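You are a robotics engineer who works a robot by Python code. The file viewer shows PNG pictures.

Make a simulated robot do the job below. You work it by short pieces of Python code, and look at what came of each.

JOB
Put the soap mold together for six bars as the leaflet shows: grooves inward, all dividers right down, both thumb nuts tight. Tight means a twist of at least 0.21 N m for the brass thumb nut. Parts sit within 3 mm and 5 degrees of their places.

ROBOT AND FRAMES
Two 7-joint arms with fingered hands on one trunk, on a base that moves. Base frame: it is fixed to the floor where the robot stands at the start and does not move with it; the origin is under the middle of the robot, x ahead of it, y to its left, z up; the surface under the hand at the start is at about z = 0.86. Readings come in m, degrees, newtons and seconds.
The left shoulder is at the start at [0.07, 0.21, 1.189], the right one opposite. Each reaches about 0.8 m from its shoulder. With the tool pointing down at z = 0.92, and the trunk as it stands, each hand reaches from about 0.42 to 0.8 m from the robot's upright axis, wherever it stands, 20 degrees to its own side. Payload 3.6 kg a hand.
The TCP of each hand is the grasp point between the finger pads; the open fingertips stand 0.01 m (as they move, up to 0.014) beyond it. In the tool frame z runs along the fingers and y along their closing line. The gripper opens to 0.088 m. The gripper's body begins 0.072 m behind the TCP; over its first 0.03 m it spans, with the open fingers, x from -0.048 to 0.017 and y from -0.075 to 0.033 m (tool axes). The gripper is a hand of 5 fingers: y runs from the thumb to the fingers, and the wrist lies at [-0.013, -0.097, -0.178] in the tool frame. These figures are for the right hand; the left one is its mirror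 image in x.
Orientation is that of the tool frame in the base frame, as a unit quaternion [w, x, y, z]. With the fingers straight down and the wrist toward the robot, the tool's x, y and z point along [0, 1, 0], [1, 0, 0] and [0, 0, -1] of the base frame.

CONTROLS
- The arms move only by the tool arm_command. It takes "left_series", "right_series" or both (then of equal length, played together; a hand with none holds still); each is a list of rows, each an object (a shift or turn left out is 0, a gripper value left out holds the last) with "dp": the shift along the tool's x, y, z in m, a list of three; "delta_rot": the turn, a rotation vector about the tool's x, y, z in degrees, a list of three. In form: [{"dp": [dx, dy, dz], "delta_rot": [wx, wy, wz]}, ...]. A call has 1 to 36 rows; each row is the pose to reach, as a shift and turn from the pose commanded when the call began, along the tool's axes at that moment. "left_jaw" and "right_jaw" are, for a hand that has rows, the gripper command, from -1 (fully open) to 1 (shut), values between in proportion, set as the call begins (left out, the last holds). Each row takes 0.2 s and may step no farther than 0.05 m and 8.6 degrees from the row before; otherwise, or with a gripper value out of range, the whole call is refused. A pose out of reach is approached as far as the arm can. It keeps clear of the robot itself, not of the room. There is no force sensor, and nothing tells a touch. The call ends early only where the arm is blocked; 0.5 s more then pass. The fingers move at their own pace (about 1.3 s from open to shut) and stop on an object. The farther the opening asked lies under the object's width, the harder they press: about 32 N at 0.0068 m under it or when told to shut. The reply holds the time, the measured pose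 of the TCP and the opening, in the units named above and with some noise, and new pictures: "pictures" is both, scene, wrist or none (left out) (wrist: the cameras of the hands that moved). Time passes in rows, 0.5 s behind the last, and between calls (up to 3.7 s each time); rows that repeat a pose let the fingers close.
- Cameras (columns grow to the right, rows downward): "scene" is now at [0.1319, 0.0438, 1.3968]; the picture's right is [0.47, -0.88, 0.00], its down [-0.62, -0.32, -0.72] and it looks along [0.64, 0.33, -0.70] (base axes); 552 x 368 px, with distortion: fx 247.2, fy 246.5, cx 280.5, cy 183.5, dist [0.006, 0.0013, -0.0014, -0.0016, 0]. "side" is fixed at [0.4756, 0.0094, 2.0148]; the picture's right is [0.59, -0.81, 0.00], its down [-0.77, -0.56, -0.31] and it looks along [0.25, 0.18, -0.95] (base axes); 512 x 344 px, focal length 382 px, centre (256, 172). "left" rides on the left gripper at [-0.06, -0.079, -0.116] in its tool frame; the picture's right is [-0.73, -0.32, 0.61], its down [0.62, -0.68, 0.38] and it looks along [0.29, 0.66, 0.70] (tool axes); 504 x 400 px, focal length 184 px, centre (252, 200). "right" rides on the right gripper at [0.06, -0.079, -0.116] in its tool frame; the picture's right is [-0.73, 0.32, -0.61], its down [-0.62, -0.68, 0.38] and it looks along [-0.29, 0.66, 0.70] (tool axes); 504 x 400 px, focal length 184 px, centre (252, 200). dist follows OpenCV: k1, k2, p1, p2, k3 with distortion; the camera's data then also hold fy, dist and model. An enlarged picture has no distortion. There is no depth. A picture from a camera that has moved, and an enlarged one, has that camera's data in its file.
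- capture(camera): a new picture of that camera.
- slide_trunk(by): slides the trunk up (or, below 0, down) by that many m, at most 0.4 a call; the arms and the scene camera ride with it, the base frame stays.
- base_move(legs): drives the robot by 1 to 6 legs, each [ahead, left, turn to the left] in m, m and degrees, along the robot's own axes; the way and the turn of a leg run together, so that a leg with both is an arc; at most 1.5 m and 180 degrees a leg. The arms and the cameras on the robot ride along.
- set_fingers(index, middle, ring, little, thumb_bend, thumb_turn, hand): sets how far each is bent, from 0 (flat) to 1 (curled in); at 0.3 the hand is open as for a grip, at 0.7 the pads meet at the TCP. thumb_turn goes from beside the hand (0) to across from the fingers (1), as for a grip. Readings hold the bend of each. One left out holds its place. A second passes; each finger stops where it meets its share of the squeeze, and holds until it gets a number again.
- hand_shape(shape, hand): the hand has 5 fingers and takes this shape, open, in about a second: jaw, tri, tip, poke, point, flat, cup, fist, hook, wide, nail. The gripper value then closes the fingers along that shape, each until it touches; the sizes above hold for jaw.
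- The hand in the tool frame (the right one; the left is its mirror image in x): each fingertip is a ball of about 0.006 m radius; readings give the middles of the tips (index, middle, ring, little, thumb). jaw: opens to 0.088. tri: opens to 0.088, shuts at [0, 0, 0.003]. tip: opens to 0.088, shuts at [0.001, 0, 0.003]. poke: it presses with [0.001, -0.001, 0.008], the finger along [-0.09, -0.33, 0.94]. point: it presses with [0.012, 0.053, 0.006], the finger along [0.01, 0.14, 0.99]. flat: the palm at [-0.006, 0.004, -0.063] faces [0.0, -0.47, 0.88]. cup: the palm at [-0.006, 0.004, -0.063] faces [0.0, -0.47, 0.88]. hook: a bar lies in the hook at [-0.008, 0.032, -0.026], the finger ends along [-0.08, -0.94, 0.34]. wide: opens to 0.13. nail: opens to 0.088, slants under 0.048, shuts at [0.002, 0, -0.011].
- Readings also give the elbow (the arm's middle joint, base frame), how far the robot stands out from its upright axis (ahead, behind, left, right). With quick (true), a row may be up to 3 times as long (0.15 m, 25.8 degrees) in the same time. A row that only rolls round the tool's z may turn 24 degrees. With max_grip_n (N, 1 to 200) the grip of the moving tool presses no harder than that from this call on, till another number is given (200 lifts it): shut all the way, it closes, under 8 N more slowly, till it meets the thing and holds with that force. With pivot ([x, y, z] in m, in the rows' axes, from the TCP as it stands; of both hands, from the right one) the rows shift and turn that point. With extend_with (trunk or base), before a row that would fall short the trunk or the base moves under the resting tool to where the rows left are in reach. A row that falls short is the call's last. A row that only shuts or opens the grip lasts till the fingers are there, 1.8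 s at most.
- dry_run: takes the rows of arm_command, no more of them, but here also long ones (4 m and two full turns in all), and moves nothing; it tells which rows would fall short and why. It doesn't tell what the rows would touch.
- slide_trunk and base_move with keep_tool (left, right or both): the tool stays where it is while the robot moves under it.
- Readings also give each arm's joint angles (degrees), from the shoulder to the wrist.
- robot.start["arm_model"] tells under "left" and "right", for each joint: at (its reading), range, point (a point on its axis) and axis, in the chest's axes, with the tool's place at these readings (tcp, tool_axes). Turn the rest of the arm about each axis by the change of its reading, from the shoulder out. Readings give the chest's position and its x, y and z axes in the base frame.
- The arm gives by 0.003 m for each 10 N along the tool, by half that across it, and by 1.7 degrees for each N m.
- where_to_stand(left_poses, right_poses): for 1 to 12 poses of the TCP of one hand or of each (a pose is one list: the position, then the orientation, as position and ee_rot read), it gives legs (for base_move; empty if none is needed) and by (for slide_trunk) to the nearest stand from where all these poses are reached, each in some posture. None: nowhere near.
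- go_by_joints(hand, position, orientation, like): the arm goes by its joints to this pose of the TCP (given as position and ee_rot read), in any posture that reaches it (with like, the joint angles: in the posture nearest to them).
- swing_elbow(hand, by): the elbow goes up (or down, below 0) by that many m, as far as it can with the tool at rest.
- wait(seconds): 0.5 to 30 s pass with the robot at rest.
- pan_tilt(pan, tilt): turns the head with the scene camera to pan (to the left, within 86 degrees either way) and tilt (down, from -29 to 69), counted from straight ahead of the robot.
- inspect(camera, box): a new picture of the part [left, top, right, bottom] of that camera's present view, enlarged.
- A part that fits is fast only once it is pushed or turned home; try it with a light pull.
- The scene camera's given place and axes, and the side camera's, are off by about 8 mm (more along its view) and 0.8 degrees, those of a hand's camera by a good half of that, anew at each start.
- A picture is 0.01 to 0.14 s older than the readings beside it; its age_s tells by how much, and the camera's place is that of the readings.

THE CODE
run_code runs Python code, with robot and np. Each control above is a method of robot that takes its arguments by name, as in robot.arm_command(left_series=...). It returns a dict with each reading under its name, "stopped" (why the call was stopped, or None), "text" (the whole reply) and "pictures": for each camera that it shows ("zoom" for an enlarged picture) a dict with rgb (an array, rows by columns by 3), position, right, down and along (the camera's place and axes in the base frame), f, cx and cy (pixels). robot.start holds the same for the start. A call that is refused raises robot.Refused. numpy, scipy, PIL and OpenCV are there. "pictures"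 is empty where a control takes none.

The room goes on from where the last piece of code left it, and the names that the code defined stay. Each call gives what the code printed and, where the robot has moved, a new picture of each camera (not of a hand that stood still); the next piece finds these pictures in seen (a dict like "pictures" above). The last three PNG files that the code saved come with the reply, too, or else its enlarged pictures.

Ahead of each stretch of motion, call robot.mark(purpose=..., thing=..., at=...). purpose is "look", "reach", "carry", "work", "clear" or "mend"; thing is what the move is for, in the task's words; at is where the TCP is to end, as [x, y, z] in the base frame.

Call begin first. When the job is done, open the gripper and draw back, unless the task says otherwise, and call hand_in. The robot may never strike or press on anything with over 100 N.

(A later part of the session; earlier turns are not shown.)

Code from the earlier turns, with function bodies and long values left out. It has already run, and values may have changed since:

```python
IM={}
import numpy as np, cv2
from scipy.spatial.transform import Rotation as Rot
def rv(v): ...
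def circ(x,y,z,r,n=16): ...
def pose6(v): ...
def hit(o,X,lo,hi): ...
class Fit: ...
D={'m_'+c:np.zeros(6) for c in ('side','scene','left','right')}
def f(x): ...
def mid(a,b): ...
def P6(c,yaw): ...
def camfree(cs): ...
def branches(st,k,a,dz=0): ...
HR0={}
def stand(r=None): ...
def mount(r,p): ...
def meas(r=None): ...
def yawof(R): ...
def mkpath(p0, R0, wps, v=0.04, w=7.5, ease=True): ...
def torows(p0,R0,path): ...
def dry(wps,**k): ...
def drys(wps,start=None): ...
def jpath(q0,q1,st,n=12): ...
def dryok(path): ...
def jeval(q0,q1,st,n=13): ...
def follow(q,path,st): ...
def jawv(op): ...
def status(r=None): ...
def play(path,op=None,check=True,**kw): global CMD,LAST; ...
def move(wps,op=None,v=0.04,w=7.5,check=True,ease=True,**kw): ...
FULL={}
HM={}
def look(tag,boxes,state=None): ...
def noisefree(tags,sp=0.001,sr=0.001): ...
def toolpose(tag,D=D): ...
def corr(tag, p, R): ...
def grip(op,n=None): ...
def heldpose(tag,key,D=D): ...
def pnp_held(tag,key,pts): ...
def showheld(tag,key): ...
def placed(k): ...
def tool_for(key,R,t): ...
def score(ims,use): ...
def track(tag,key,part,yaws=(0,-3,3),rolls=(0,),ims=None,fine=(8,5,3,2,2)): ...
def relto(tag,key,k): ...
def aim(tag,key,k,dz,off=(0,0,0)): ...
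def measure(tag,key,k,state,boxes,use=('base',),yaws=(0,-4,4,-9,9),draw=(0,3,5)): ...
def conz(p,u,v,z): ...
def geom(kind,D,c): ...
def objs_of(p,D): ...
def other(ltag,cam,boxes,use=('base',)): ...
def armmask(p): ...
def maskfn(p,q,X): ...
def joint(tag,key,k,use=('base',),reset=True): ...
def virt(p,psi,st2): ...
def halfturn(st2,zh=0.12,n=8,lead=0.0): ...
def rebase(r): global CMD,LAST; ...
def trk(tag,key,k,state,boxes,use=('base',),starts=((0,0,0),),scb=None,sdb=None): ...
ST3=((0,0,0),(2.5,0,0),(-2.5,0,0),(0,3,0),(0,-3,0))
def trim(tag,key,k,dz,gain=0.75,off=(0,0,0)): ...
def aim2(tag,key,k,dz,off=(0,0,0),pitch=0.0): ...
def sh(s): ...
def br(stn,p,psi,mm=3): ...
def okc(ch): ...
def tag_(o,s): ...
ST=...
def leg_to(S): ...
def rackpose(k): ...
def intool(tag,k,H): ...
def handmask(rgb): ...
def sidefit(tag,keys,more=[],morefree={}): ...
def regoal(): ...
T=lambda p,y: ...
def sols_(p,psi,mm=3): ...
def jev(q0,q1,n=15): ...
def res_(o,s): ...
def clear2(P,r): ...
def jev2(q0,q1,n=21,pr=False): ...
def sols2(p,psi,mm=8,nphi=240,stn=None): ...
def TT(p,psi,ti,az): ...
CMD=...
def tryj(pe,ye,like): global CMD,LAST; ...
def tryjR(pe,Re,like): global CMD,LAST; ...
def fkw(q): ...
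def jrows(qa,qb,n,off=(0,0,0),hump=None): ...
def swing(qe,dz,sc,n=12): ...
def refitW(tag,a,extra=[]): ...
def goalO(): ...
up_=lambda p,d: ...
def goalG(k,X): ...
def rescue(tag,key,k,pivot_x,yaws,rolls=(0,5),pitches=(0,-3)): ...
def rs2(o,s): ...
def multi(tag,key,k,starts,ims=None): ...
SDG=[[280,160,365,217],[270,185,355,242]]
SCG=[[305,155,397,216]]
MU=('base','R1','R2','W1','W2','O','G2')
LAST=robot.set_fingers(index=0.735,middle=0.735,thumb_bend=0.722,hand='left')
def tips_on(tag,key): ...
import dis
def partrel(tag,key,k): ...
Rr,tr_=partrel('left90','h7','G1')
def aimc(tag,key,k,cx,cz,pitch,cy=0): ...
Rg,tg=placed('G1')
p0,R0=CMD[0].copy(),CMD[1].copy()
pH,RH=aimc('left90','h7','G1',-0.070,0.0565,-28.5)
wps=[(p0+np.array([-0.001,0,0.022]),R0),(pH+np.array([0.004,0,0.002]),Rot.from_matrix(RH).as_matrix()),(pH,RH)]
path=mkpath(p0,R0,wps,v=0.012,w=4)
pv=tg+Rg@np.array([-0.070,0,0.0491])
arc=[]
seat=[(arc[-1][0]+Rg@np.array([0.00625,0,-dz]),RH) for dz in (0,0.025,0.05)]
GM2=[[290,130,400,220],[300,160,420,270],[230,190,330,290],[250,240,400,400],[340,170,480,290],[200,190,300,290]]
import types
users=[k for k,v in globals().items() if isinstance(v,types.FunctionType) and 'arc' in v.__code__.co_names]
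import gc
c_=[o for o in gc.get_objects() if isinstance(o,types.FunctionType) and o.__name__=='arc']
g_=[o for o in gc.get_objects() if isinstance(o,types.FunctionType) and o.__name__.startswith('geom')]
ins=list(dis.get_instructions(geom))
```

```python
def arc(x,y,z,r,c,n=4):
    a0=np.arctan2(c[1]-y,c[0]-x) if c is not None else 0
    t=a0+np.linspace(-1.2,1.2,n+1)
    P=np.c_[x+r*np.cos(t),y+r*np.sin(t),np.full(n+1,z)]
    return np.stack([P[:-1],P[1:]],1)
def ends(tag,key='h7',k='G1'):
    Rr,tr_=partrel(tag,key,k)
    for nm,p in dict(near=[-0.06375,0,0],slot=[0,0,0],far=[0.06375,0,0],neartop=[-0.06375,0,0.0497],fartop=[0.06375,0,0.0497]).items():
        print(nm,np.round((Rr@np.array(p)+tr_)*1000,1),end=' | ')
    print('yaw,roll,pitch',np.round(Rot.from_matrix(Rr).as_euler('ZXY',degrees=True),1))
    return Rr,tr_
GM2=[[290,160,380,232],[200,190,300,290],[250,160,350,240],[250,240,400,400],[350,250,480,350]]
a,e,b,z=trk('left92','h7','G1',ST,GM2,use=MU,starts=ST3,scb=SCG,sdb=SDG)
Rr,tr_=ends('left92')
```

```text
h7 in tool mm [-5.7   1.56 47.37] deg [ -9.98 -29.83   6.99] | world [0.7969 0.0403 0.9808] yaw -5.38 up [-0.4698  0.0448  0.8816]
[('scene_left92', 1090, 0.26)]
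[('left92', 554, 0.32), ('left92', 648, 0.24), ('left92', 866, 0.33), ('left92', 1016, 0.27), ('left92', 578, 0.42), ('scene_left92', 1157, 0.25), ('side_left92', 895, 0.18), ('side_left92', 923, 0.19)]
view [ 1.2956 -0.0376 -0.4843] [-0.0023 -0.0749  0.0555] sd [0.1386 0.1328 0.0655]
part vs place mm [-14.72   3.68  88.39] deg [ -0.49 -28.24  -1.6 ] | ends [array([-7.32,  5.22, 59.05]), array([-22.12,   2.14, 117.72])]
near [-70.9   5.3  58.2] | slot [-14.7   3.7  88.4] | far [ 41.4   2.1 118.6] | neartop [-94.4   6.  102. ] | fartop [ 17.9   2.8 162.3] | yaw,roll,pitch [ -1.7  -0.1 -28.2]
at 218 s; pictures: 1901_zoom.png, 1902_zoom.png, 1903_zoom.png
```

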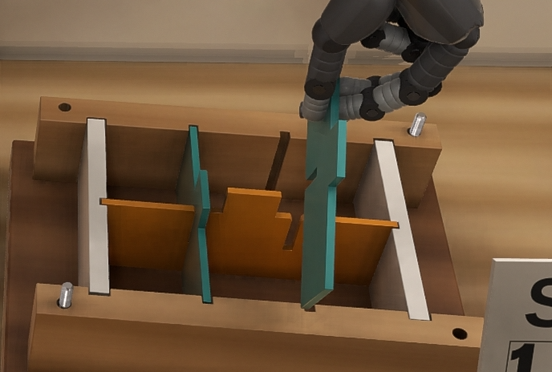

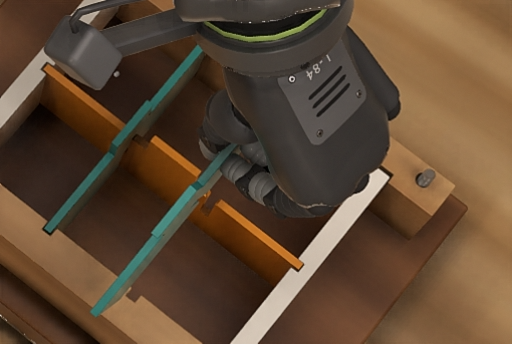

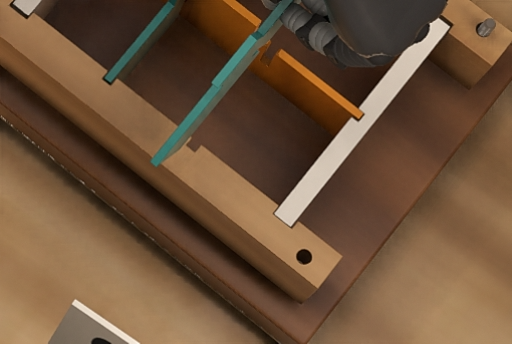

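```python
print(tips_on('left92','h7'))
pH,RH=aimc('left92','h7','G1',-0.070,0.0491,-28.2)
print(np.round(pH,4),np.round(RH[:,2],3),yawof(RH))
pv=tg+Rg@np.array([-0.070,0,0.0491])
Pp=np.array([0.031+0.06375,0,0.039])
def pin(a): return Rg@rv(np.array([0,np.radians(a),0]))@Pp
arcp=[(pH+pin(a)-pin(-28.2),RH) for a in (-28.2,-24,-19.5,-15,-10.5,-7,-4.5)]
pth=[((CMD[0]+pH)/2+np.array([0,0,0.001]),RH)]+arcp
for p_,R_ in pth: print(np.round(p_,4))
robot.mark(purpose='mend',thing='second green cross divider',at=[float(x) for x in pth[-1][0]])
r=play(pth+[pth[-1]])
GM2=[[290,160,380,232],[200,190,300,290],[250,160,350,240],[250,240,400,400],[350,200,480,320]]
a,e,b,z=trk('left93','h7','G1',ST,GM2,use=MU,starts=ST3,scb=SCG,sdb=SDG) if False else (0,0,0,0)
```

```text
tips on part (mm) [[26.3, -4.3, 43.0], [37.9, -6.6, 37.8], [28.6, 7.9, 36.8]]
None
[0.8007 0.0261 1.0184] [-0.005  0.197 -0.98 ] -98.65475872488115
[0.8003 0.0279 1.024 ]
[0.8007 0.0261 1.0184]
[0.8064 0.0257 1.0134]
[0.8119 0.0253 1.0077]
[0.8171 0.025  1.0015]
[0.8217 0.0247 0.9949]
[0.8249 0.0245 0.9895]
[0.827  0.0243 0.9856]
t 220.4 stopped: None | tcp [0.829  0.0232 0.9858] yaw -98.53 | err mm [ 2.  -1.1  0.2] deg [-0.05  0.48  0.21] | open 0.0002 | q [61.0, 50.9, -61.9, 45.8, 95.8, -65.5, -52.3] chest [0.1526, 0.301, 1.3253]
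at 220 s; pictures: scene, left, side
```

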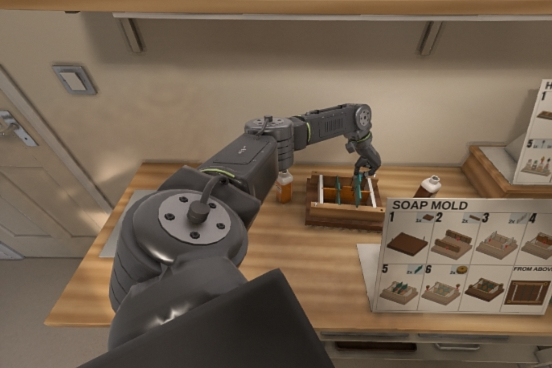

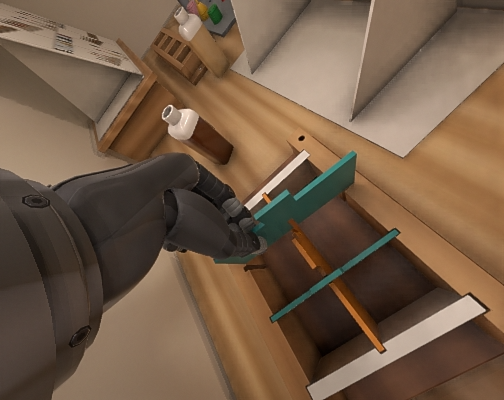

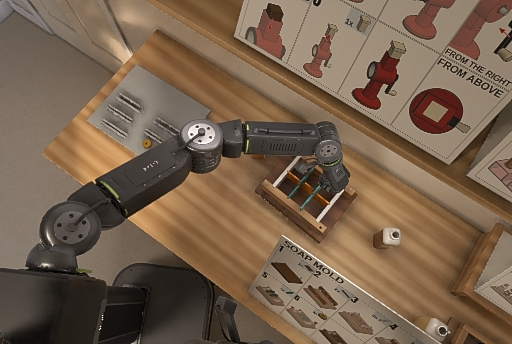

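```python
Rt_,tt_=toolpose('left92'); Rh_,th_=heldpose('left92','h7'); e_=D['h7'].copy()
print(np.abs(Rt_@HR0@rv(e_[3:])-Rh_).max(),np.abs(Rt_@rv(e_[3:])@HR0-Rh_).max(),np.abs(tt_+Rt_@e_[:3]-th_).max())
def repivot(key,ang,P=(0.031,0,0.039)):
    e=D[key].copy(); P=np.array(P)
    A=np.abs(Rt_@HR0@rv(e_[3:])-Rh_).max()<1e-6
    Ri=HR0@rv(e[3:]) if A else rv(e[3:])@HR0
    Rn=Ri@rv(np.array([0,np.radians(ang),0])); tn=e[:3]+Ri@P-Rn@P
    w=Rot.from_matrix(HR0.T@Rn if A else Rn@HR0.T).as_rotvec()
    D[key]=np.r_[tn,w]
repivot('h7',23.5); print(np.round(D['h7'],4))
GM2=[[290,145,380,217],[200,200,300,280],[250,160,350,240],[250,240,400,400],[350,200,480,320]]
a,e,b,z=trk('left93','h7','G1',ST,GM2,use=MU,starts=ST3,scb=SCG,sdb=SDG)
Rr,tr_=ends('left93'); tips_on('left93','h7')
```

```text
Traceback (most recent call last):
  File "code194", line 3, in <module>
    print(np.abs(Rt_@HR0@rv(e_[3:])-Rh_).max(),np.abs(Rt_@rv(e_[3:])@HR0-Rh_).max(),np.abs(tt_+Rt_@e_[:3]-th_).max())
                 ~~~^~~~
ValueError: matmul: Input operand 1 does not have enough dimensions (has 0, gufunc core with signature (n?,k),(k,m?)->(n?,m?) requires 1)
at 220 s; pictures: none, as the robot has not moved
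```

```python
print(type(HR0),HR0.keys() if isinstance(HR0,dict) else HR0); print(HR0['h7'])
H7=HR0['h7']
print(np.abs(Rt_@H7@rv(e_[3:])-Rh_).max(),np.abs(Rt_@rv(e_[3:])@H7-Rh_).max(),np.abs(tt_+Rt_@e_[:3]-th_).max())
```

```text
<class 'dict'> dict_keys(['h1', 'h2', 'h3', 'h4', 'h5', 'h6', 'h7'])
[[ 1.  0.  0.]
 [ 0. -1.  0.]
 [ 0.  0. -1.]]
0.0 1.0092708868738556 0.0
at 220 s; pictures: none, as the robot has not moved
```

```python
def repivot(key,ang,P=(0.031,0,0.039)):
    e=D[key].copy(); P=np.array(P); H=HR0[key]
    Ri=H@rv(e[3:])
    Rn=Ri@rv(np.array([0,np.radians(ang),0])); tn=e[:3]+Ri@P-Rn@P
    D[key]=np.r_[tn,Rot.from_matrix(H.T@Rn).as_rotvec()]
repivot('h7',23.5); print(np.round(D['h7'],4))
GM2=[[290,145,380,217],[200,200,300,280],[250,160,350,240],[250,240,400,400],[350,200,480,320]]
a,e,b,z=trk('left93','h7','G1',ST,GM2,use=MU,starts=ST3,scb=SCG,sdb=SDG)
Rr,tr_=ends('left93'); tips_on('left93','h7')
```

```text
[-0.0247  0.0015  0.0403 -0.1937 -0.112   0.083 ]
h7 in tool mm [-25.33   0.89  40.17] deg [-11.96  -6.45   3.48] | world [0.8052 0.0352 0.9477] yaw -5.19 up [-0.0744  0.0226  0.997 ]
[('scene_left93', 1086, 0.26)]
[('left93', 622, 0.39), ('left93', 425, 0.33), ('left93', 789, 0.29), ('left93', 918, 0.26), ('left93', 605, 0.3), ('scene_left93', 1164, 0.25), ('side_left93', 932, 0.17), ('side_left93', 919, 0.18)]
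view [ 2.2472 -1.0134  0.0822] [ 0.0332  0.0197 -0.0547] sd [0.1033 0.1008 0.0546]
part vs place mm [-7.68 -1.27 54.54] deg [-1.01 -4.3  -1.43] | ends [array([-7.49,  0.24, 49.88]), array([-7.88, -2.78, 59.2 ])]
near [-71.2   0.3  49.7] | slot [-7.7 -1.3 54.5] | far [55.9 -2.8 59.3] | neartop [-74.9   1.2  99.3] | fartop [ 52.2  -1.9 108.9] | yaw,roll,pitch [-1.5 -1.  -4.3]
tips on part (mm) [[25.8, -4.4, 40.6], [38.4, -7.1, 41.6], [29.9, 7.3, 35.8]]
at 220 s; pictures: 1913_zoom.png, 1914_zoom.png, 1915_zoom.png
```

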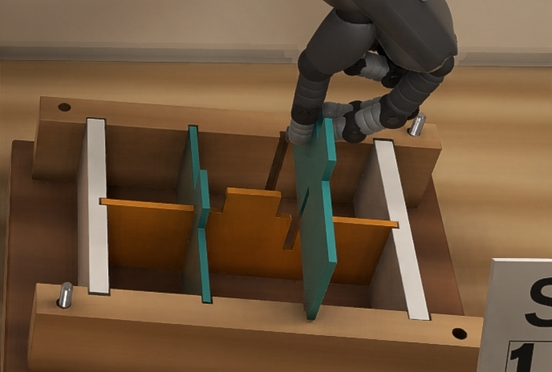

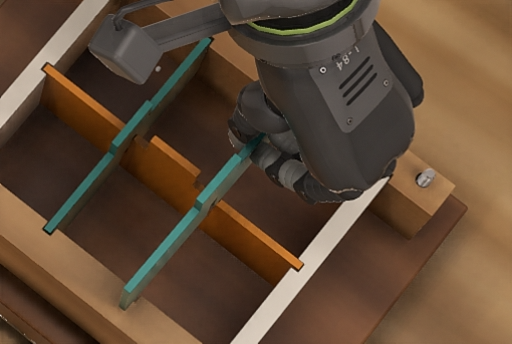

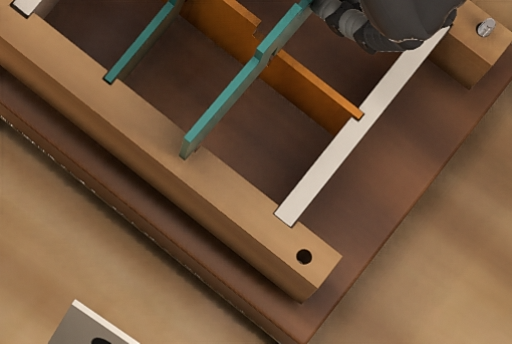

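```python
repivot('h7',3.3)
p1,R1_=aimc('left93','h7','G1',-0.069,0.0491,-1.0)
p2,R2_=aimc('left93','h7','G1',-0.0640,0.0491,-1.0)
print(np.round(CMD[0],4),np.round(p1,4),np.round(p2,4),np.round(R2_[:,2],3),yawof(R2_))
robot.mark(purpose='carry',thing='second green cross divider',at=[float(x) for x in p2])
r=play([(p1,R1_),(p2,R2_),(p2,R2_)])
a,e,b,z=trk('left94','h7','G1',ST,GM2,use=MU,starts=ST3,scb=SCG,sdb=SDG)
Rr,tr_=ends('left94'); tips_on('left94','h7')
```

```text
[0.827  0.0243 0.9856] [0.8321 0.0253 0.9794] [0.8371 0.025  0.9794] [-0.009  0.213 -0.977] -97.19949012036474
t 221.5 stopped: None | tcp [0.8385 0.0258 0.9789] yaw -97.02 | err mm [ 1.4  0.8 -0.5] deg [ 0.02 -0.02  0.17] | open 0.0002 | q [62.0, 48.6, -62.1, 40.5, 94.9, -65.6, -53.6] chest [0.1527, 0.3012, 1.3253]
h7 in tool mm [-23.19   1.07  41.39] deg [-11.82  -9.08   4.36] | world [0.815  0.0363 0.9399] yaw -3.14 up [-0.1289  0.0038  0.9916]
[('scene_left94', 1091, 0.26)]
[('left94', 571, 0.31), ('left94', 343, 0.27), ('left94', 736, 0.3), ('left94', 924, 0.27), ('left94', 621, 0.27), ('scene_left94', 1191, 0.25), ('side_left94', 959, 0.17), ('side_left94', 930, 0.17)]
view [1.2583 0.2833 0.4498] [ 0.0297 -0.0133 -0.0094] sd [0.105  0.1029 0.0536]
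part vs place mm [ 3.84  0.63 46.49] deg [ 0.19 -7.41  0.64] | ends [array([ 4.36, -0.05, 38.49]), array([ 3.32,  1.31, 54.49])]
near [-59.4  -0.1  38.3] | slot [ 3.8  0.6 46.5] | far [67.1  1.3 54.7] | neartop [-65.8  -0.3  87.6] | fartop [ 60.6   1.1 104. ] | yaw,roll,pitch [ 0.7  0.1 -7.4]
tips on part (mm) [[25.8, -4.5, 41.0], [38.3, -7.4, 41.4], [29.8, 7.1, 35.9]]
at 222 s; pictures: scene, left, side, 1924_zoom.png, 1925_zoom.png, 1926_zoom.png
```

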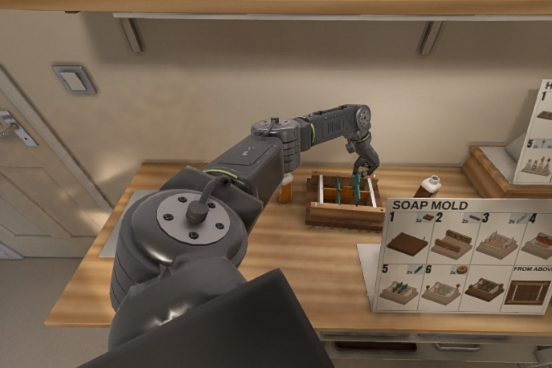

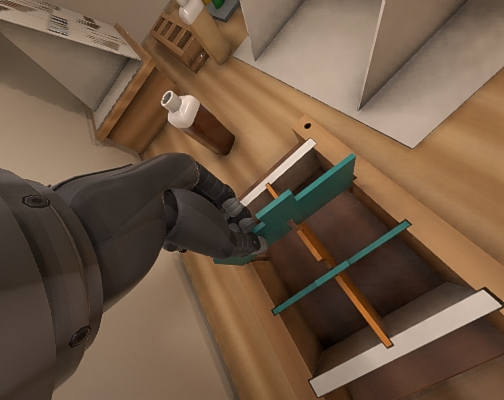

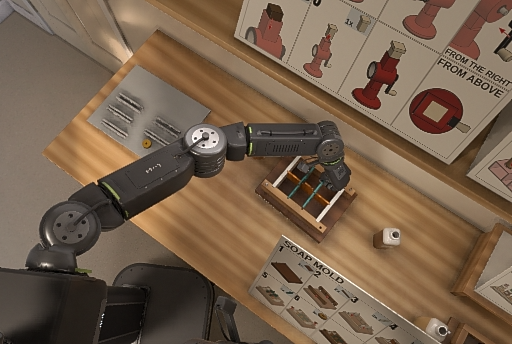

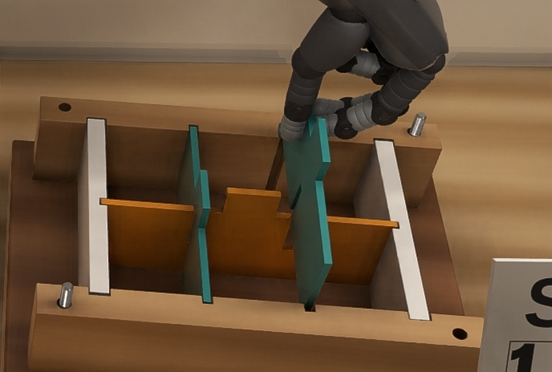

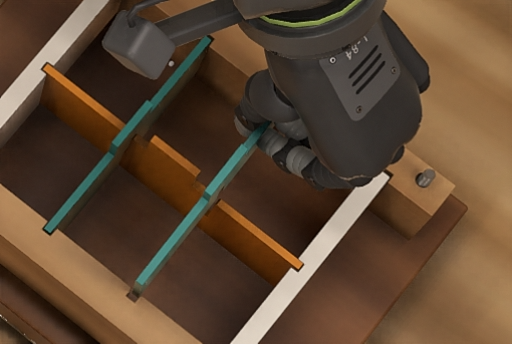

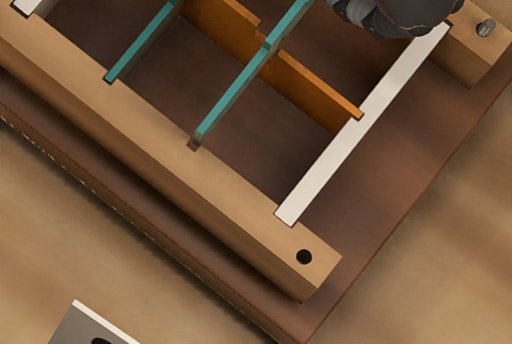

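```python
A_=aim2('left94','h7','G1',0.0475,off=(-0.0002,0,0),pitch=-4.0)
B_=aim2('left94','h7','G1',0.0440,off=(0,0,0),pitch=-1.5)
C_=aim2('left94','h7','G1',0.0380,off=(0,0,0),pitch=-1.0)
E_=[aim2('left94','h7','G1',dz,off=(0,0,0),pitch=-1.0) for dz in (0.027,0.015,0.006,0.0)]
for p_,R_ in [tuple(CMD),A_,B_,C_]+E_: print(np.round(p_,4),np.round(R_[:,2],3),round(yawof(R_),1))
print(okc([A_,B_,C_]+E_))
```

```text
[0.8371 0.025  0.9794] [-0.009  0.213 -0.977] -97.2
[0.8352 0.0243 0.979 ] [-0.065  0.215 -0.974] -98.6
[0.837  0.0242 0.9743] [-0.107  0.218 -0.97 ] -99.1
[0.8374 0.0242 0.968 ] [-0.115  0.218 -0.969] -99.2
[0.8374 0.0242 0.957 ] [-0.115  0.218 -0.969] -99.2
[0.8374 0.0242 0.945 ] [-0.115  0.218 -0.969] -99.2
[0.8374 0.0242 0.936 ] [-0.115  0.218 -0.969] -99.2
[0.8374 0.0242 0.93  ] [-0.115  0.218 -0.969] -99.2
(False, 'row 3, 4, 5, 6, 7 (row 3: the arm is stretched; short by 0.007 m and 1.0 degrees; the last pose is in reach with the trunk moved by -0.1 m; with extend_with the robot looks for a place from which the rows are in reach)')
at 222 s; pictures: scene, side
```

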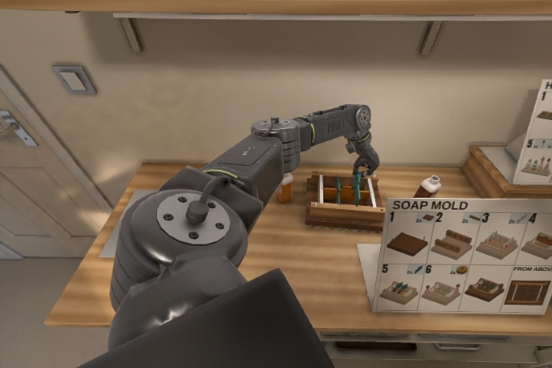

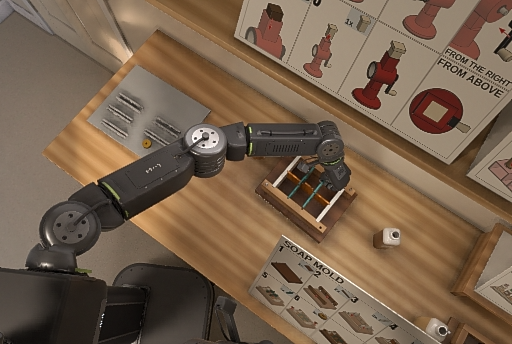

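```python
for pit in (-7,-6,-5,-4,-3):
    ch=[aim2('left94','h7','G1',dz,off=(0,0,0),pitch=pit) for dz in (0.047,0.038,0.027,0.020,0.012,0.006,0.0)]
    print(pit,okc(ch)[1][:110])
print(LAST['text'][:1800])
```

```text
-7 every row is in reach
-6 every row is in reach
-5 row 7 (row 7: the arm is stretched; short by 0.006 m and 0.0 degrees; the last pose is in reach with the trunk
-4 row 5, 6, 7 (row 5: the arm is stretched; short by 0.008 m and 0.0 degrees; the last pose is in reach with the
-3 row 4, 5, 6, 7 (row 4: the arm is stretched; short by 0.008 m and 0.0 degrees; the last pose is in reach with 
time_s: 221.5
left_position: [0.8385, 0.0258, 0.9789]
left_ee_rot: [-0.107, 0.992, -0.059, -0.011]
left_opening: 0.0002
left_shape: fingers
left_bend: [0.75, 0.76, 0.95, 0.96, 0.7, 1.0]
left_fingertips: [[-0.0043, -0.005, -0.003], [0.0082, -0.0034, -0.0059], [0.0205, -0.006, -0.0458], [0.0301, -0.0078, -0.0523], [-0.0002, -0.0157, 0.0037]]
left_joint angles: [62.0, 48.6, -62.1, 40.5, 94.9, -65.6, -53.6]
left_elbow: [0.6528, 0.2778, 1.2315]
right_position: [0.4318, -0.0772, 1.3263]
right_ee_rot: [-0.001, 0.966, 0.258, 0.0]
right_opening: 0.0875
right_shape: jaw
right_bend: [0.3, 0.3, 0.3, 0.3, 0.3, 0.97]
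right_fingertips: [[0.0047, 0.0495, 0.0024], [-0.0093, 0.0498, 0.003], [-0.0229, 0.05, 0.0004], [-0.0362, 0.0484, -0.0162], [0.0003, -0.0495, 0.0013]]
right_joint angles: [129.2, 11.9, -98.9, 99.8, 90.6, -81.3, 87.7]
right_elbow: [0.0904, -0.0887, 1.5169]
left joints allow a turn about the tool's z of: [10.0, -130.0]
trunk travel left (down, up): [-0.861, 0.079]
robot x, y, heading: [0.1504, 0.3035, -60.1]
stands out: [0.645, 0.267, 0.562, 0.298]
chest position: [0.1527, 0.3012, 1.3253]
chest axes: [[0.4985, -0.8669, -0.003], [0.8669, 0.4985, -0.0017], [0.0029, -0.0017, 1.0]]
head pan, tilt: [61.9, 46.1]
at 222 s; pictures: scene, side
```

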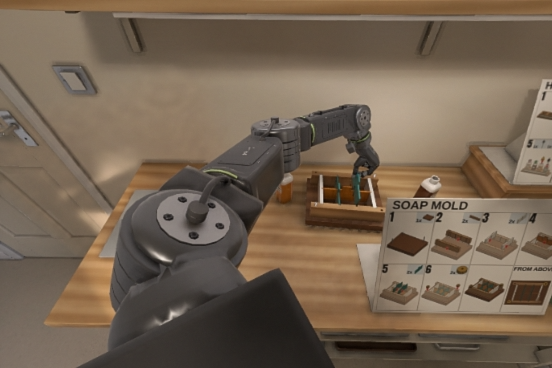

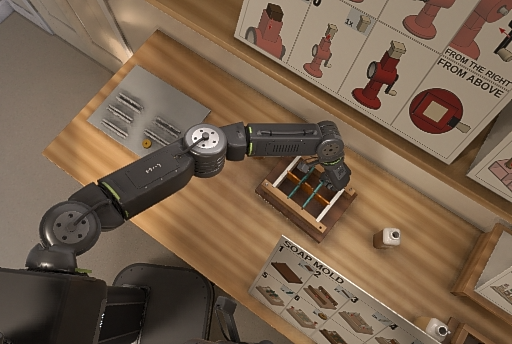

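```python
A_=aim2('left94','h7','G1',0.0475,off=(-0.0006,0,0),pitch=-5.0)
B_=aim2('left94','h7','G1',0.0440,off=(-0.0004,0,0),pitch=-4.0)
C_=aim2('left94','h7','G1',0.0380,off=(0,0,0),pitch=-4.0)
C2=aim2('left94','h7','G1',0.0310,off=(0.0002,0,0),pitch=-4.0)
robot.mark(purpose='carry',thing='second green cross divider',at=[float(x) for x in C2[0]])
r=play([A_,B_,C_,C2,C2])
a,e,b,z=trk('left95','h7','G1',ST,GM2,use=MU,starts=ST3,scb=SCG,sdb=SDG)
Rr,tr_=ends('left95'); tips_on('left95','h7')
```

```text
t 223.1 stopped: None | tcp [0.8385 0.0246 0.9622] yaw -98.42 | err mm [ 2.9  0.3 -0.3] deg [-0.17  0.11  0.16] | open 0.0002 | q [63.9, 41.4, -60.3, 24.4, 97.0, -69.0, -63.5] chest [0.1526, 0.301, 1.3253]
h7 in tool mm [-23.41   0.99  41.17] deg [-11.83  -8.74   4.29] | world [0.8131 0.0349 0.9245] yaw -3.73 up [-0.0631  0.0066  0.998 ]
[('scene_left95', 1022, 0.26)]
[('left95', 508, 0.34), ('left95', 352, 0.34), ('left95', 725, 0.29), ('left95', 882, 0.24), ('left95', 557, 0.22), ('scene_left95', 1107, 0.25), ('side_left95', 944, 0.17), ('side_left95', 923, 0.17)]
view [ 2.1785  0.6066 -0.4998] [-0.0321 -0.0005  0.1104] sd [0.0903 0.0936 0.0529]
part vs place mm [ 1.41  0.44 31.3 ] deg [-0.1  -3.69 -0.05] | ends [array([ 1.54,  0.49, 27.31]), array([ 1.28,  0.39, 35.29])]
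near [-62.2   0.5  27.2] | slot [ 1.4  0.4 31.3] | far [65.   0.4 35.4] | neartop [-65.4   0.6  76.8] | fartop [61.8  0.5 85. ] | yaw,roll,pitch [-0.1 -0.1 -3.7]
tips on part (mm) [[25.7, -4.5, 40.9], [38.3, -7.4, 41.4], [29.7, 7.1, 35.9]]
at 223 s; pictures: scene, left, side, 1944_zoom.png, 1945_zoom.png, 1946_zoom.png
```

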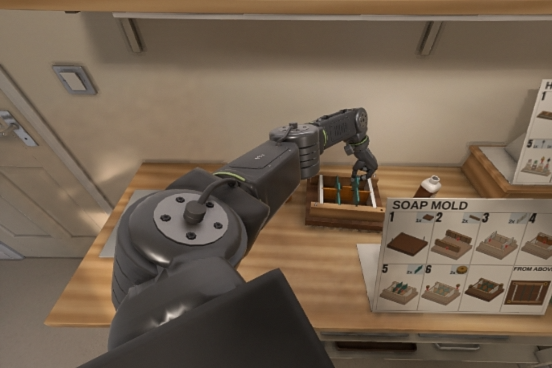

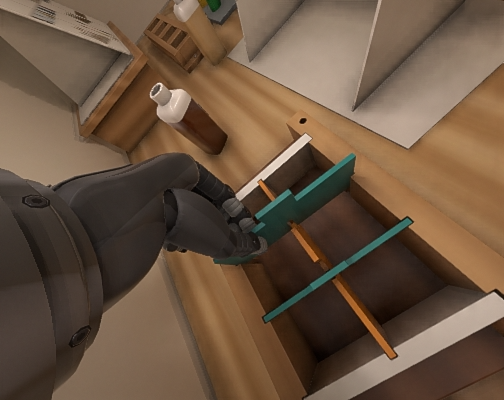

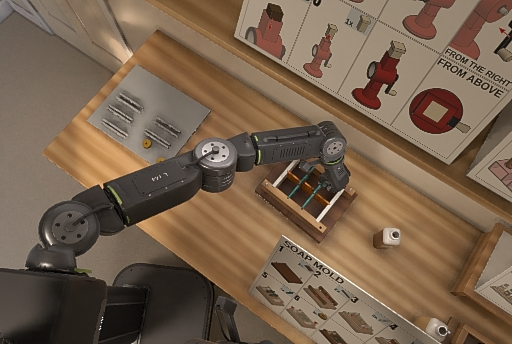

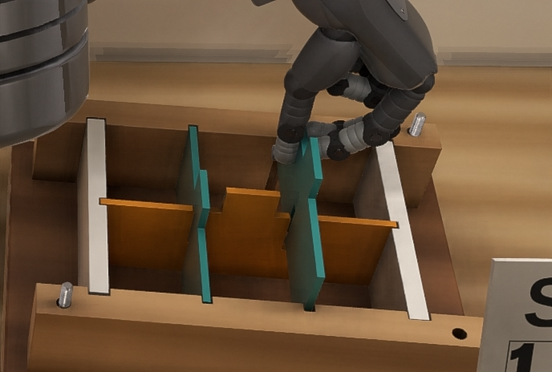

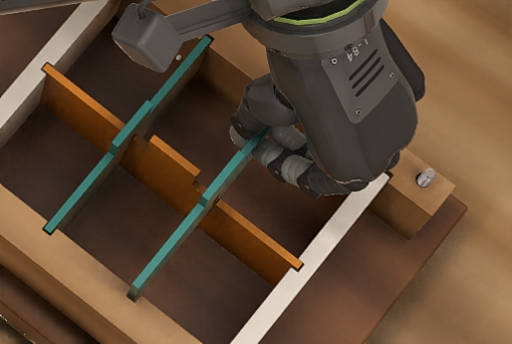

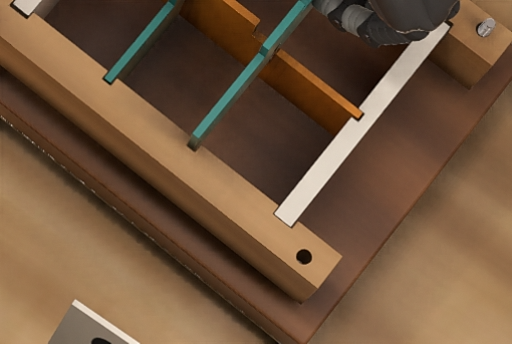

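```python
A_=aim2('left95','h7','G1',0.0285,off=(0.0,0,0),pitch=-3.9)
B_=aim2('left95','h7','G1',0.0240,off=(0.0,0,0),pitch=-4.0)
C_=aim2('left95','h7','G1',0.0180,off=(0.0,0,0),pitch=-4.6)
print(np.round(CMD[0],4),np.round(A_[0],4),np.round(B_[0],4),np.round(C_[0],4))
r=play([A_,B_,C_,C_])
a,e,b,z=trk('left96','h7','G1',ST,GM2,use=MU,starts=ST3,scb=SCG,sdb=SDG)
Rr,tr_=ends('left96'); tips_on('left96','h7')
```

```text
[0.8356 0.0243 0.9625] [0.834  0.0239 0.9597] [0.834  0.0239 0.9553] [0.8336 0.0239 0.9496]
t 224.5 stopped: None | tcp [0.836  0.0234 0.9476] yaw -98.11 | err mm [ 2.4 -0.5 -2. ] deg [-0.14  0.31  0.27] | open 0.0002 | q [63.2, 39.8, -60.0, 21.9, 96.8, -67.5, -65.2] chest [0.1527, 0.3011, 1.3253]
h7 in tool mm [-23.54   0.93  41.14] deg [-11.81  -8.55   4.34] | world [0.8118 0.0346 0.9108] yaw -3.76 up [-0.0739  0.0036  0.9973]
[('scene_left96', 932, 0.32)]
[('left96', 309, 0.29), ('left96', 387, 0.26), ('left96', 706, 0.21), ('left96', 928, 0.45), ('left96', 494, 0.76), ('scene_left96', 1010, 0.31), ('side_left96', 905, 0.38), ('side_left96', 902, 0.37)]
view [ 2.1447  0.4866 -0.4647] [-0.0249 -0.2007  0.0456] sd [0.0913 0.0884 0.0522]
part vs place mm [ 0.54 -0.52 17.75] deg [-0.02 -4.38  0.04] | ends [array([ 0.72, -0.56, 13.01]), array([ 0.35, -0.49, 22.48])]
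near [-63.   -0.6  12.9] | slot [ 0.5 -0.5 17.7] | far [64.1 -0.5 22.6] | neartop [-66.8  -0.6  62.4] | fartop [60.3 -0.5 72.2] | yaw,roll,pitch [ 0.  -0.  -4.4]
tips on part (mm) [[26.2, -4.6, 41.4], [38.3, -7.5, 41.6], [29.5, 7.3, 36.5]]
at 224 s; pictures: scene, left, side, 1956_zoom.png, 1957_zoom.png, 1958_zoom.png
```

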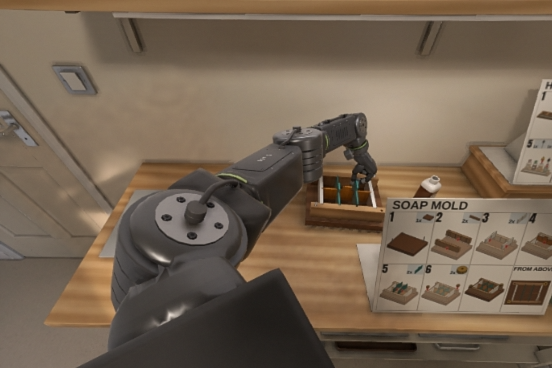

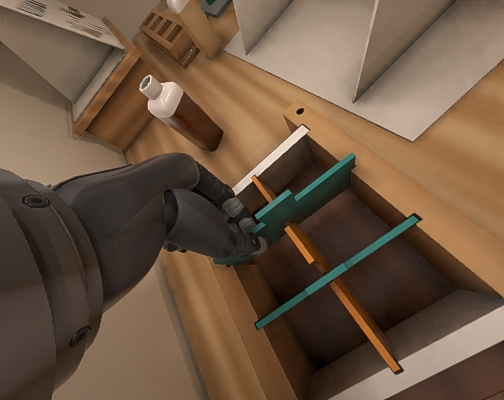

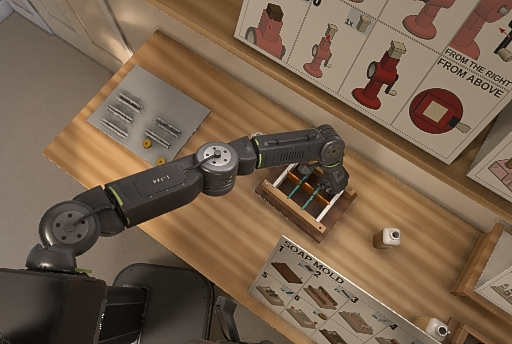

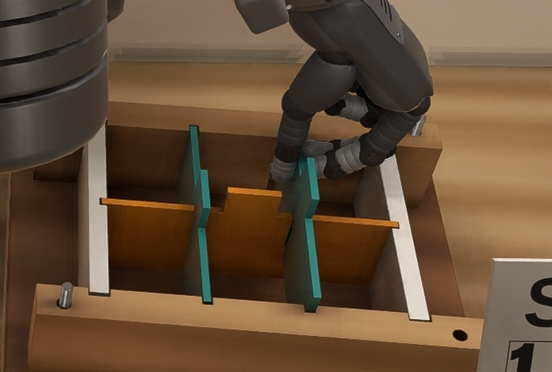

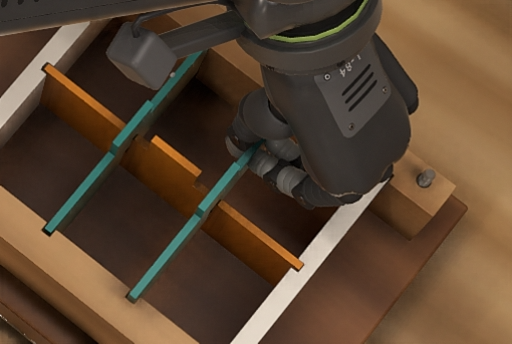

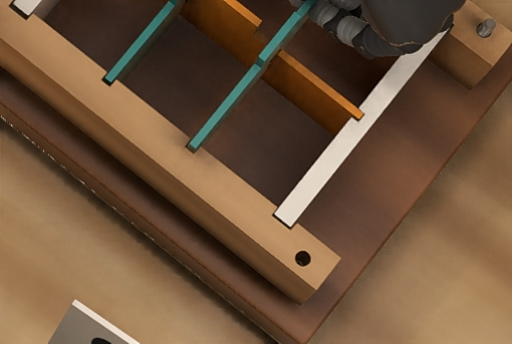

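```python
A_=aim2('left96','h7','G1',0.0120,off=(0.0005,0,0),pitch=-5.2)
B_=aim2('left96','h7','G1',0.0060,off=(0.0005,0,0),pitch=-5.8)
print(np.round(CMD[0],4),np.round(A_[0],4),np.round(B_[0],4),okc([A_,B_]))
r=play([A_,B_])
robot.mark(purpose='clear',thing='second green cross divider',at=[float(x) for x in B_[0]])
r=robot.set_fingers(index=0.68,middle=0.68,thumb_bend=0.56,hand='left'); LAST=r if False else LAST
print(r['text'][:700])
z1=robot.inspect(camera='scene',box=[305,155,397,216]); z2=robot.inspect(camera='side',box=[270,175,355,232]); z3=robot.inspect(camera='left',box=[230,140,430,300])
```

```text
[0.8336 0.0239 0.9496] [0.833  0.0245 0.9442] [0.8326 0.0245 0.9385] (True, 'every row is in reach')
t 225.4 stopped: None | tcp [0.8351 0.0269 0.9369] yaw -97.87 | err mm [ 2.5  2.4 -1.6] deg [-0.27  0.47  0.28] | open 0.0017 | q [60.4, 41.8, -59.7, 26.9, 96.4, -64.7, -63.4] chest [0.1521, 0.3024, 1.3253]
time_s: 227.4
left_position: [0.8339, 0.0252, 0.9389]
left_ee_rot: [-0.103, 0.992, -0.065, -0.023]
left_opening: 0.0163
left_shape: fingers
left_bend: [0.67, 0.68, 0.95, 0.96, 0.6, 1.0]
left_fingertips: [[-0.0044, 0.0092, 0.0042], [0.0096, 0.0079, 0.0034], [0.0205, -0.006, -0.0458], [0.0301, -0.0078, -0.0523], [0.0008, -0.0219, 0.0024]]
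left_joint angles: [60.0, 42.4, -59.7, 28.5, 96.4, -64.4, -62.4]
left_elbow: [0.6405, 0.2503, 1.2176]
right_position: [0.432, -0.0766, 1.3258]
right_ee_rot: [-0.001, 0.966, 0.258, 0.0]
right_opening: 0.0875
right_shape: jaw
right_bend: [0.3, 0.3, 0.3, 0.3, 0.3, 0.97]
right_fingertips: [[0.0047, 0.0495, 0.0024], [-0.0093, 0.0498, 0.003], [-0.0229, 0.05, 0.0004
at 227 s; pictures: scene, left, side, 1964_zoom.png, 1965_zoom.png, 1966_zoom.png
```

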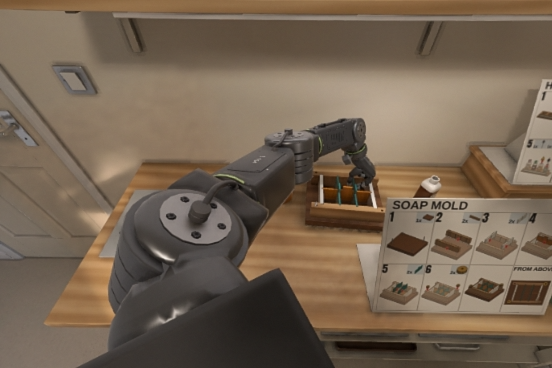

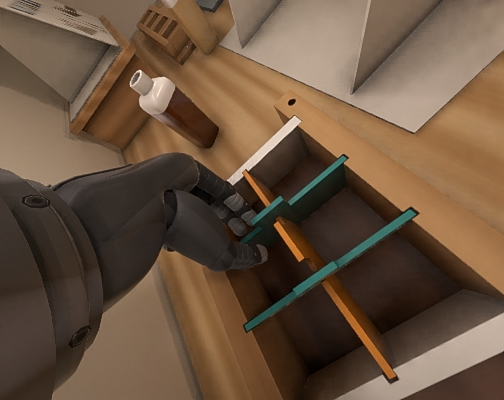

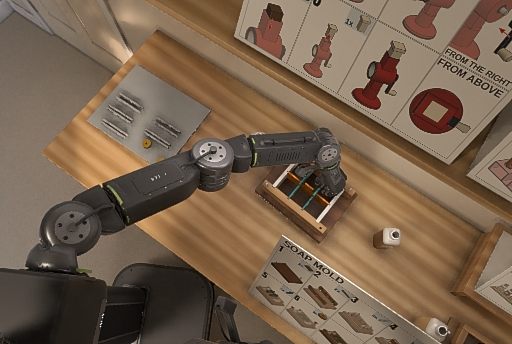

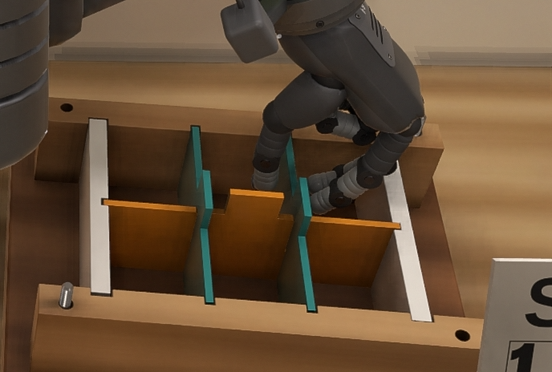

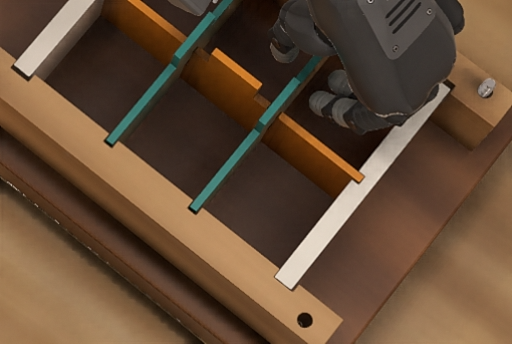

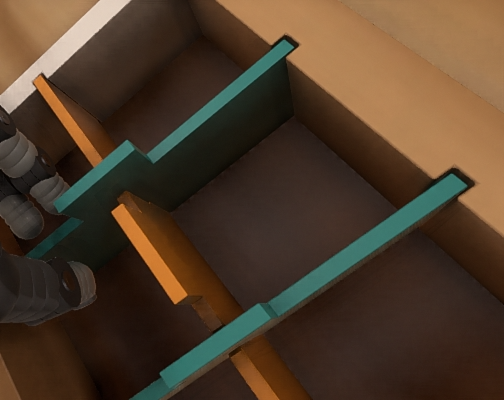

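```python
LAST=r
z1=robot.inspect(camera='side',box=[100,100,200,170])
z2=robot.inspect(camera='scene',box=[410,255,490,310])
z3=robot.inspect(camera='left',box=[270,85,330,133])
print(list(IM.keys()))
print(HM.keys() if False else '', [k for k in FULL.keys()][-5:])
```

```text
['side0', 'left0', 'right0', 'scene1', 'left1', 'right1', 'left2', 'scene2', 'left3', 'left4', 'left5', 'left6', 'left7', 'left8', 'side1', 'left9', 'left10', 'left11', 'left12', 'left13', 'left14', 'left15', 'left16', 'left17', 'left18', 'left19', 'scene_left19', 'left20', 'left21', 'left22', 'left23', 'left24', 'scene_left24', 'left25', 'side_left25', 'scene_left25', 'left26', 'scene_left26', 'side_left26', 'left27', 'scene_left27', 'side_left27', 'left28', 'side3', 'left29', 'left30', 'left31', 'left32', 'side_left32', 'left33', 'side_left33', 'left34', 'side_left34', 'left35', 'side_left35', 'left36', 'side_left36', 'left37', 'side_left37', 'left38', 'side_left38', 'left39', 'left40', 'side40', 'left41', 'left42', 'left43', 'left44', 'left45', 'scene_left45', 'side_left45', 'left46', 'scene_left46', 'side_left46', 'left47', 'scene_left47', 'side_left47', 'left48', 'scene_left48', 'side_left48', 'left49', 'scene_left49', 'side_left49', 'left50', 'side50', 'left51', 'left52', 'left53', 'scene_left53', 'side_left53', 'left54', 'scene_left54', 'side_left54', 'left55', 'scene_left55', 'side_left55', 'left56', 'scene_left56', 'side_left56', 'left57', 'side57r', 'side57', 'left58', 'left59', 'left60', 'left61', 'left62', 'scene_left62', 'side_left62', 'left63', 'scene_left63', 'side_left63', 'left64', 'scene_left64', 'side_left64', 'left65', 'scene_left65', 'side_left65', 'left66', 'scene_left66', 'side_left66', 'left67', 'scene_left67', 'side_left67', 'left68', 'scene_left68', 'side_left68', 'left69',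 'side69', 'left70', 'left71', 'left72', 'left73', 'scene_left73', 'side_left73', 'left74', 'scene_left74', 'side_left74', 'left75', 'scene_left75', 'side_left75', 'left76', 'scene_left76', 'side_left76', 'left77', 'scene_left77', 'side_left77', 'left78', 'scene_left78', 'side_left78', 'left79', 'scene_left79', 'side_left79', 'left80', 'scene_left80', 'side_left80', 'left81', 'scene_left81', 'side_left81', 'left82', 'scene_left82', 'side_left82', 'left83', 'left84', 'side84', 'left85', 'left86', 'left87', 'left88', 'scene_left88', 'side_left88', 'left89', 'scene_left89', 'side_left89', 'left90', 'scene_left90', 'side_left90', 'left91', 'left92', 'scene_left92', 'side_left92', 'left93', 'scene_left93', 'side_left93', 'left94', 'scene_left94', 'side_left94', 'left95', 'scene_left95', 'side_left95', 'left96', 'scene_left96', 'side_left96']
 ['left92', 'left93', 'left94', 'left95', 'left96']
at 227 s; pictures: 1968_zoom.png, 1969_zoom.png, 1970_zoom.png
```

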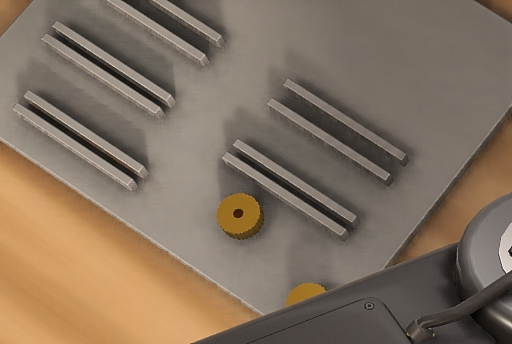

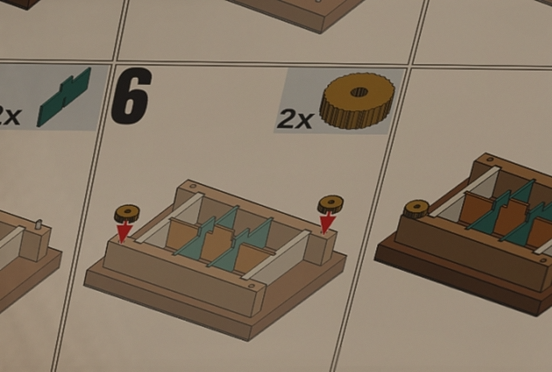

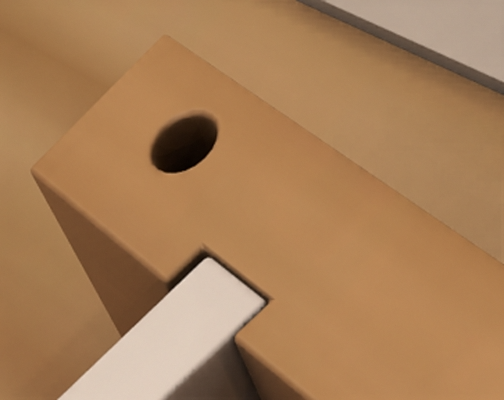

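```python
S1=placed('N1')[1]; S2=placed('N2')[1]; print(S1,S2)
st=stand(); print(st)
for nm,P in (('N1',[0.645,0.5632,0.882]),('N2',[0.6245,0.4862,0.882])):
    for psi in (20,0,-20,-45,-60,-75,-90,-110):
        print(nm,psi,br(st,P,psi))
for nm,P in (('S1',S1+[0,0,0.012]),('S2',S2+[0,0,0.012])):
    for psi in (60,40,20,0,-30,-60,-90,-120,-150,-180,-200):
        print(nm,psi,br(st,P,psi))
```

```text
[0.746  0.1642 0.9414] [ 0.8776 -0.0405  0.9414]
(0.1527, 0.3004, -60.09948389844758, 1.3257)
N1 20 [-45  -5  64 113  22 -52  26] m17 n36 q7[-168,52] q1[-62,156] | [   8   98 -112  113  157   56   12] m6 n16 q7[-168,164] q1[-56,156]
N1 0 [-47  -4  68 109  45 -48  -6] m18 n21 q7[-168,12] q1[-60,147] | [   5   96 -115  109  137   58   11] m22 n17 q7[-167,166] q1[-60,147]
N1 -20 [-44  -2  74 102  63 -56 -39] m20 n15 q7[-167,-28] q1[-60,128] | [ -44   -2   74  102 -117   56  141] m20 n17 q7[8,151] q1[-60,128]
N1 -45 [-50   6  70  93  83 -62 -66] m16 n9 q7[-69,-65] q1[-62,-36] | [-50   6  70  93 -97  62 114] m16 n13 q7[7,114] q1[-62,150]
N1 -60 [-54  13  66  87  92 -66 -80] m12 n6 q7[-81,-80] q1[-60,-44] | [   7   93 -124   87   86   64    6] m16 n8 q7[5,99] q1[-60,112]
N1 -75 [-58  20  62  82 100 -70 -94] m8 n6 q7[-116,-93] q1[-60,97] | [118  88 123  82  77  67   3] m13 n9 q7[2,86] q1[-61,118]
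N1 -90 [ 103  141 -139   77  134  -57 -117] m5 n6 q7[-123,-106] q1[-60,105] | [  17   92 -131   77   61   65    1] m15 n8 q7[0,73] q1[-60,105]
N1 -110 [ 109  139 -137   72  123  -71 -127] m8 n5 q7[-130,-123] q1[103,114] | [128  88 120  72  47  66  -4] m15 n8 q7[-3,56] q1[-51,127]
N2 20 [-49  -6  50 124   7 -56  45] m16 n23 q7[-82,66] q1[-61,52]
N2 0 [-51  -7  54 121  27 -47  15] m15 n19 q7[-47,166] q1[-60,48] | [  32   99 -129  121  149   60   -9] m14 n20 q7[-164,165] q1[-60,145]
N2 -20 [-48  -7  61 116  51 -50 -22] m15 n14 q7[-48,167] q1[-61,40] | [  22   98 -124  116  130   57  -10] m22 n17 q7[-12,165] q1[-54,138]
N2 -45 [-46  -2  66 108  70 -62 -55] m19 n11 q7[-62,168] q1[-62,43] | [   9   98 -115  108  106   54   -9] m26 n19 q7[-11,131] q1[-62,159]
N2 -60 [-50   5  63 104  80 -64 -68] m15 n7 q7[-71,-66] q1[-60,-39] | [  -4   98 -103  104   93   54   -8] m27 n17 q7[-7,113] q1[-60,146]
N2 -75 [-54  12  59  99  88 -67 -81] m11 n6 q7[-98,-80] q1[-60,96] | [   1   98 -106   99   77   51   -6] m29 n16 q7[-8,99] q1[-60,153]
N2 -90 [-58  20  54  95  95 -70 -93] m8 n7 q7[-110,-92] q1[-61,101] | [  -3   98 -100   95   63   50   -5] m30 n17 q7[-10,87] q1[-61,151]
N2 -110 [ 104  138 -140   90  121  -58 -115] m6 n9 q7[-167,167] q1[-60,110] | [   6   98 -103   90   39   48   -1] m33 n19 q7[-14,72] q1[-60,161]
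S1 60 [  97  -11  139   93 -159  -29   96] m5 n1 q7[96,96] q1[96,96] | [ 97 -11 139  93  21  29 -84] m8 n2 q7[-83,-76] q1[96,99]
S1 40 [  98  -13  139  101 -146  -11   69] m7 n3 q7[46,68] q1[92,98] | [  98  -13  139  101   34   11 -111] m7 n4 q7[-133,-90] q1[92,100]
S1 20 [ 96 -16 136 108 -41 -13 -50] m7 n7 q7[-90,138] q1[21,101] | [ 96 -16 136 108 139  13 130] m7 n6 q7[-155,141] q1[21,98]
S1 0 [  89   76 -128  112   34  -69  121] m12 n19 q7[-105,162] q1[-62,101] | [  89   76 -128  112 -146   69  -59] m12 n14 q7[-74,106] q1[-62,99]
S1 -30 [ 37  86 -74 113  26 -49  90] m31 n40 q7[-129,166] q1[-58,103] | [ 92  -7 132 113 153  55  70] m10 n28 q7[-148,96] q1[-58,103]
S1 -60 [-28  66  10 107  53 -42  18] m37 n36 q7[-167,162] q1[-61,103] | [ -36   85    1  107 -133   26 -139] m30 n30 q7[-166,167] q1[-61,103]
S1 -90 [  7  87 -41  96 114 -25 -46] m48 n32 q7[-155,-38] q1[-62,105] | [  7  87 -41  96 -66  25 134] m38 n34 q7[24,141] q1[-62,105]
S1 -120 [ 48  81 -78  82 133 -48 -87] m31 n16 q7[-159,-74] q1[-1,100] | [  69   81 -103   82  -41   46   90] m35 n16 q7[20,105] q1[-1,100]
S1 -150 [  85   70 -125   68  147  -65 -118] m16 n9 q7[-124,-106] q1[36,95] | [  85   70 -125   68  -33   65   62] m16 n9 q7[55,73] q1[36,95]
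S1 -180 [  92   57 -143   59  152  -77 -144] m3 n1 q7[-144,-144] q1[92,92] | [  92   57 -143   59  -28   77   36] m3 n1 q7[35,35] q1[92,92]
S1 -200 
S2 60 
S2 40 
S2 20 
S2 0 [  77   32 -115   33   70  -51   82] m30 n33 q7[40,83] q1[53,82] | [  77   32 -115   33 -110   51  -98] m30 n26 q7[-139,-96] q1[58,82]
S2 -30 [  74   43 -103   44   68  -36   52] m42 n44 q7[-31,55] q1[45,86] | [  74   43 -103   44 -112   36 -128] m42 n32 q7[-153,153] q1[46,86]
S2 -60 [ 70  42 -97  32 112 -31 -19] m30 n56 q7[-69,-17] q1[50,81] | [ 75  12 112  32 118  46 114] m30 n47 q7[110,162] q1[50,82]
S2 -90 
S2 -120 
S2 -150 
S2 -180 
S2 -200
at 227 s; pictures: none, as the robot has not moved
```

```python
p0,R0=CMD[0].copy(),CMD[1].copy()
N1p=np.array([0.645,0.5632,0.8702]); N2p=np.array([0.6245,0.4862,0.8702])
def thin(path,k=1): return path
def tonut(psi,vias,hz=0.055):
    w=[(p0+np.array([0,0,0.035]),R0)]+[T(v[:3],v[3]) for v in vias]+[T(N1p+[0,0,hz],psi)]
    return mkpath(p0,R0,w,v=0.045,w=8)
for psi in (-55,-65,-72):
  for vi,vias in enumerate([[(0.81,0.07,1.03,-85),(0.74,0.24,1.05,-60),(0.68,0.45,1.01,psi+10)],
               [(0.81,0.07,1.03,-85),(0.74,0.24,1.05,-70),(0.68,0.45,1.01,psi)],
               [(0.81,0.07,1.03,-80),(0.74,0.24,1.05,-45),(0.68,0.45,1.01,-35)]]):
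    pa=tonut(psi,vias)
    fol=[T(N1p+[0,0,0.007],psi),T(N1p+[0,0,0.08],psi),T([0.68,0.42,1.02],psi+15),T([0.73,0.25,1.03],-30),T(S1+[0,0,0.03],0),T(S1+[0,0,0.008],-75),T(S1+[0,0,0.008],-150),T(S1+[0,0,0.008],-75),T(S1+[0,0,0.008],0)]
    o=okc(pa+fol); print(psi,vi,len(pa),o[1][:200])
```

```text
-55 0 17 every row is in reach
-55 1 17 every row is in reach
-55 2 18 every row is in reach
-65 0 17 every row is in reach
-65 1 17 every row is in reach
-65 2 18 every row is in reach
-72 0 17 every row is in reach
-72 1 17 every row is in reach
-72 2 19 every row is in reach
at 227 s; pictures: scene, side
```

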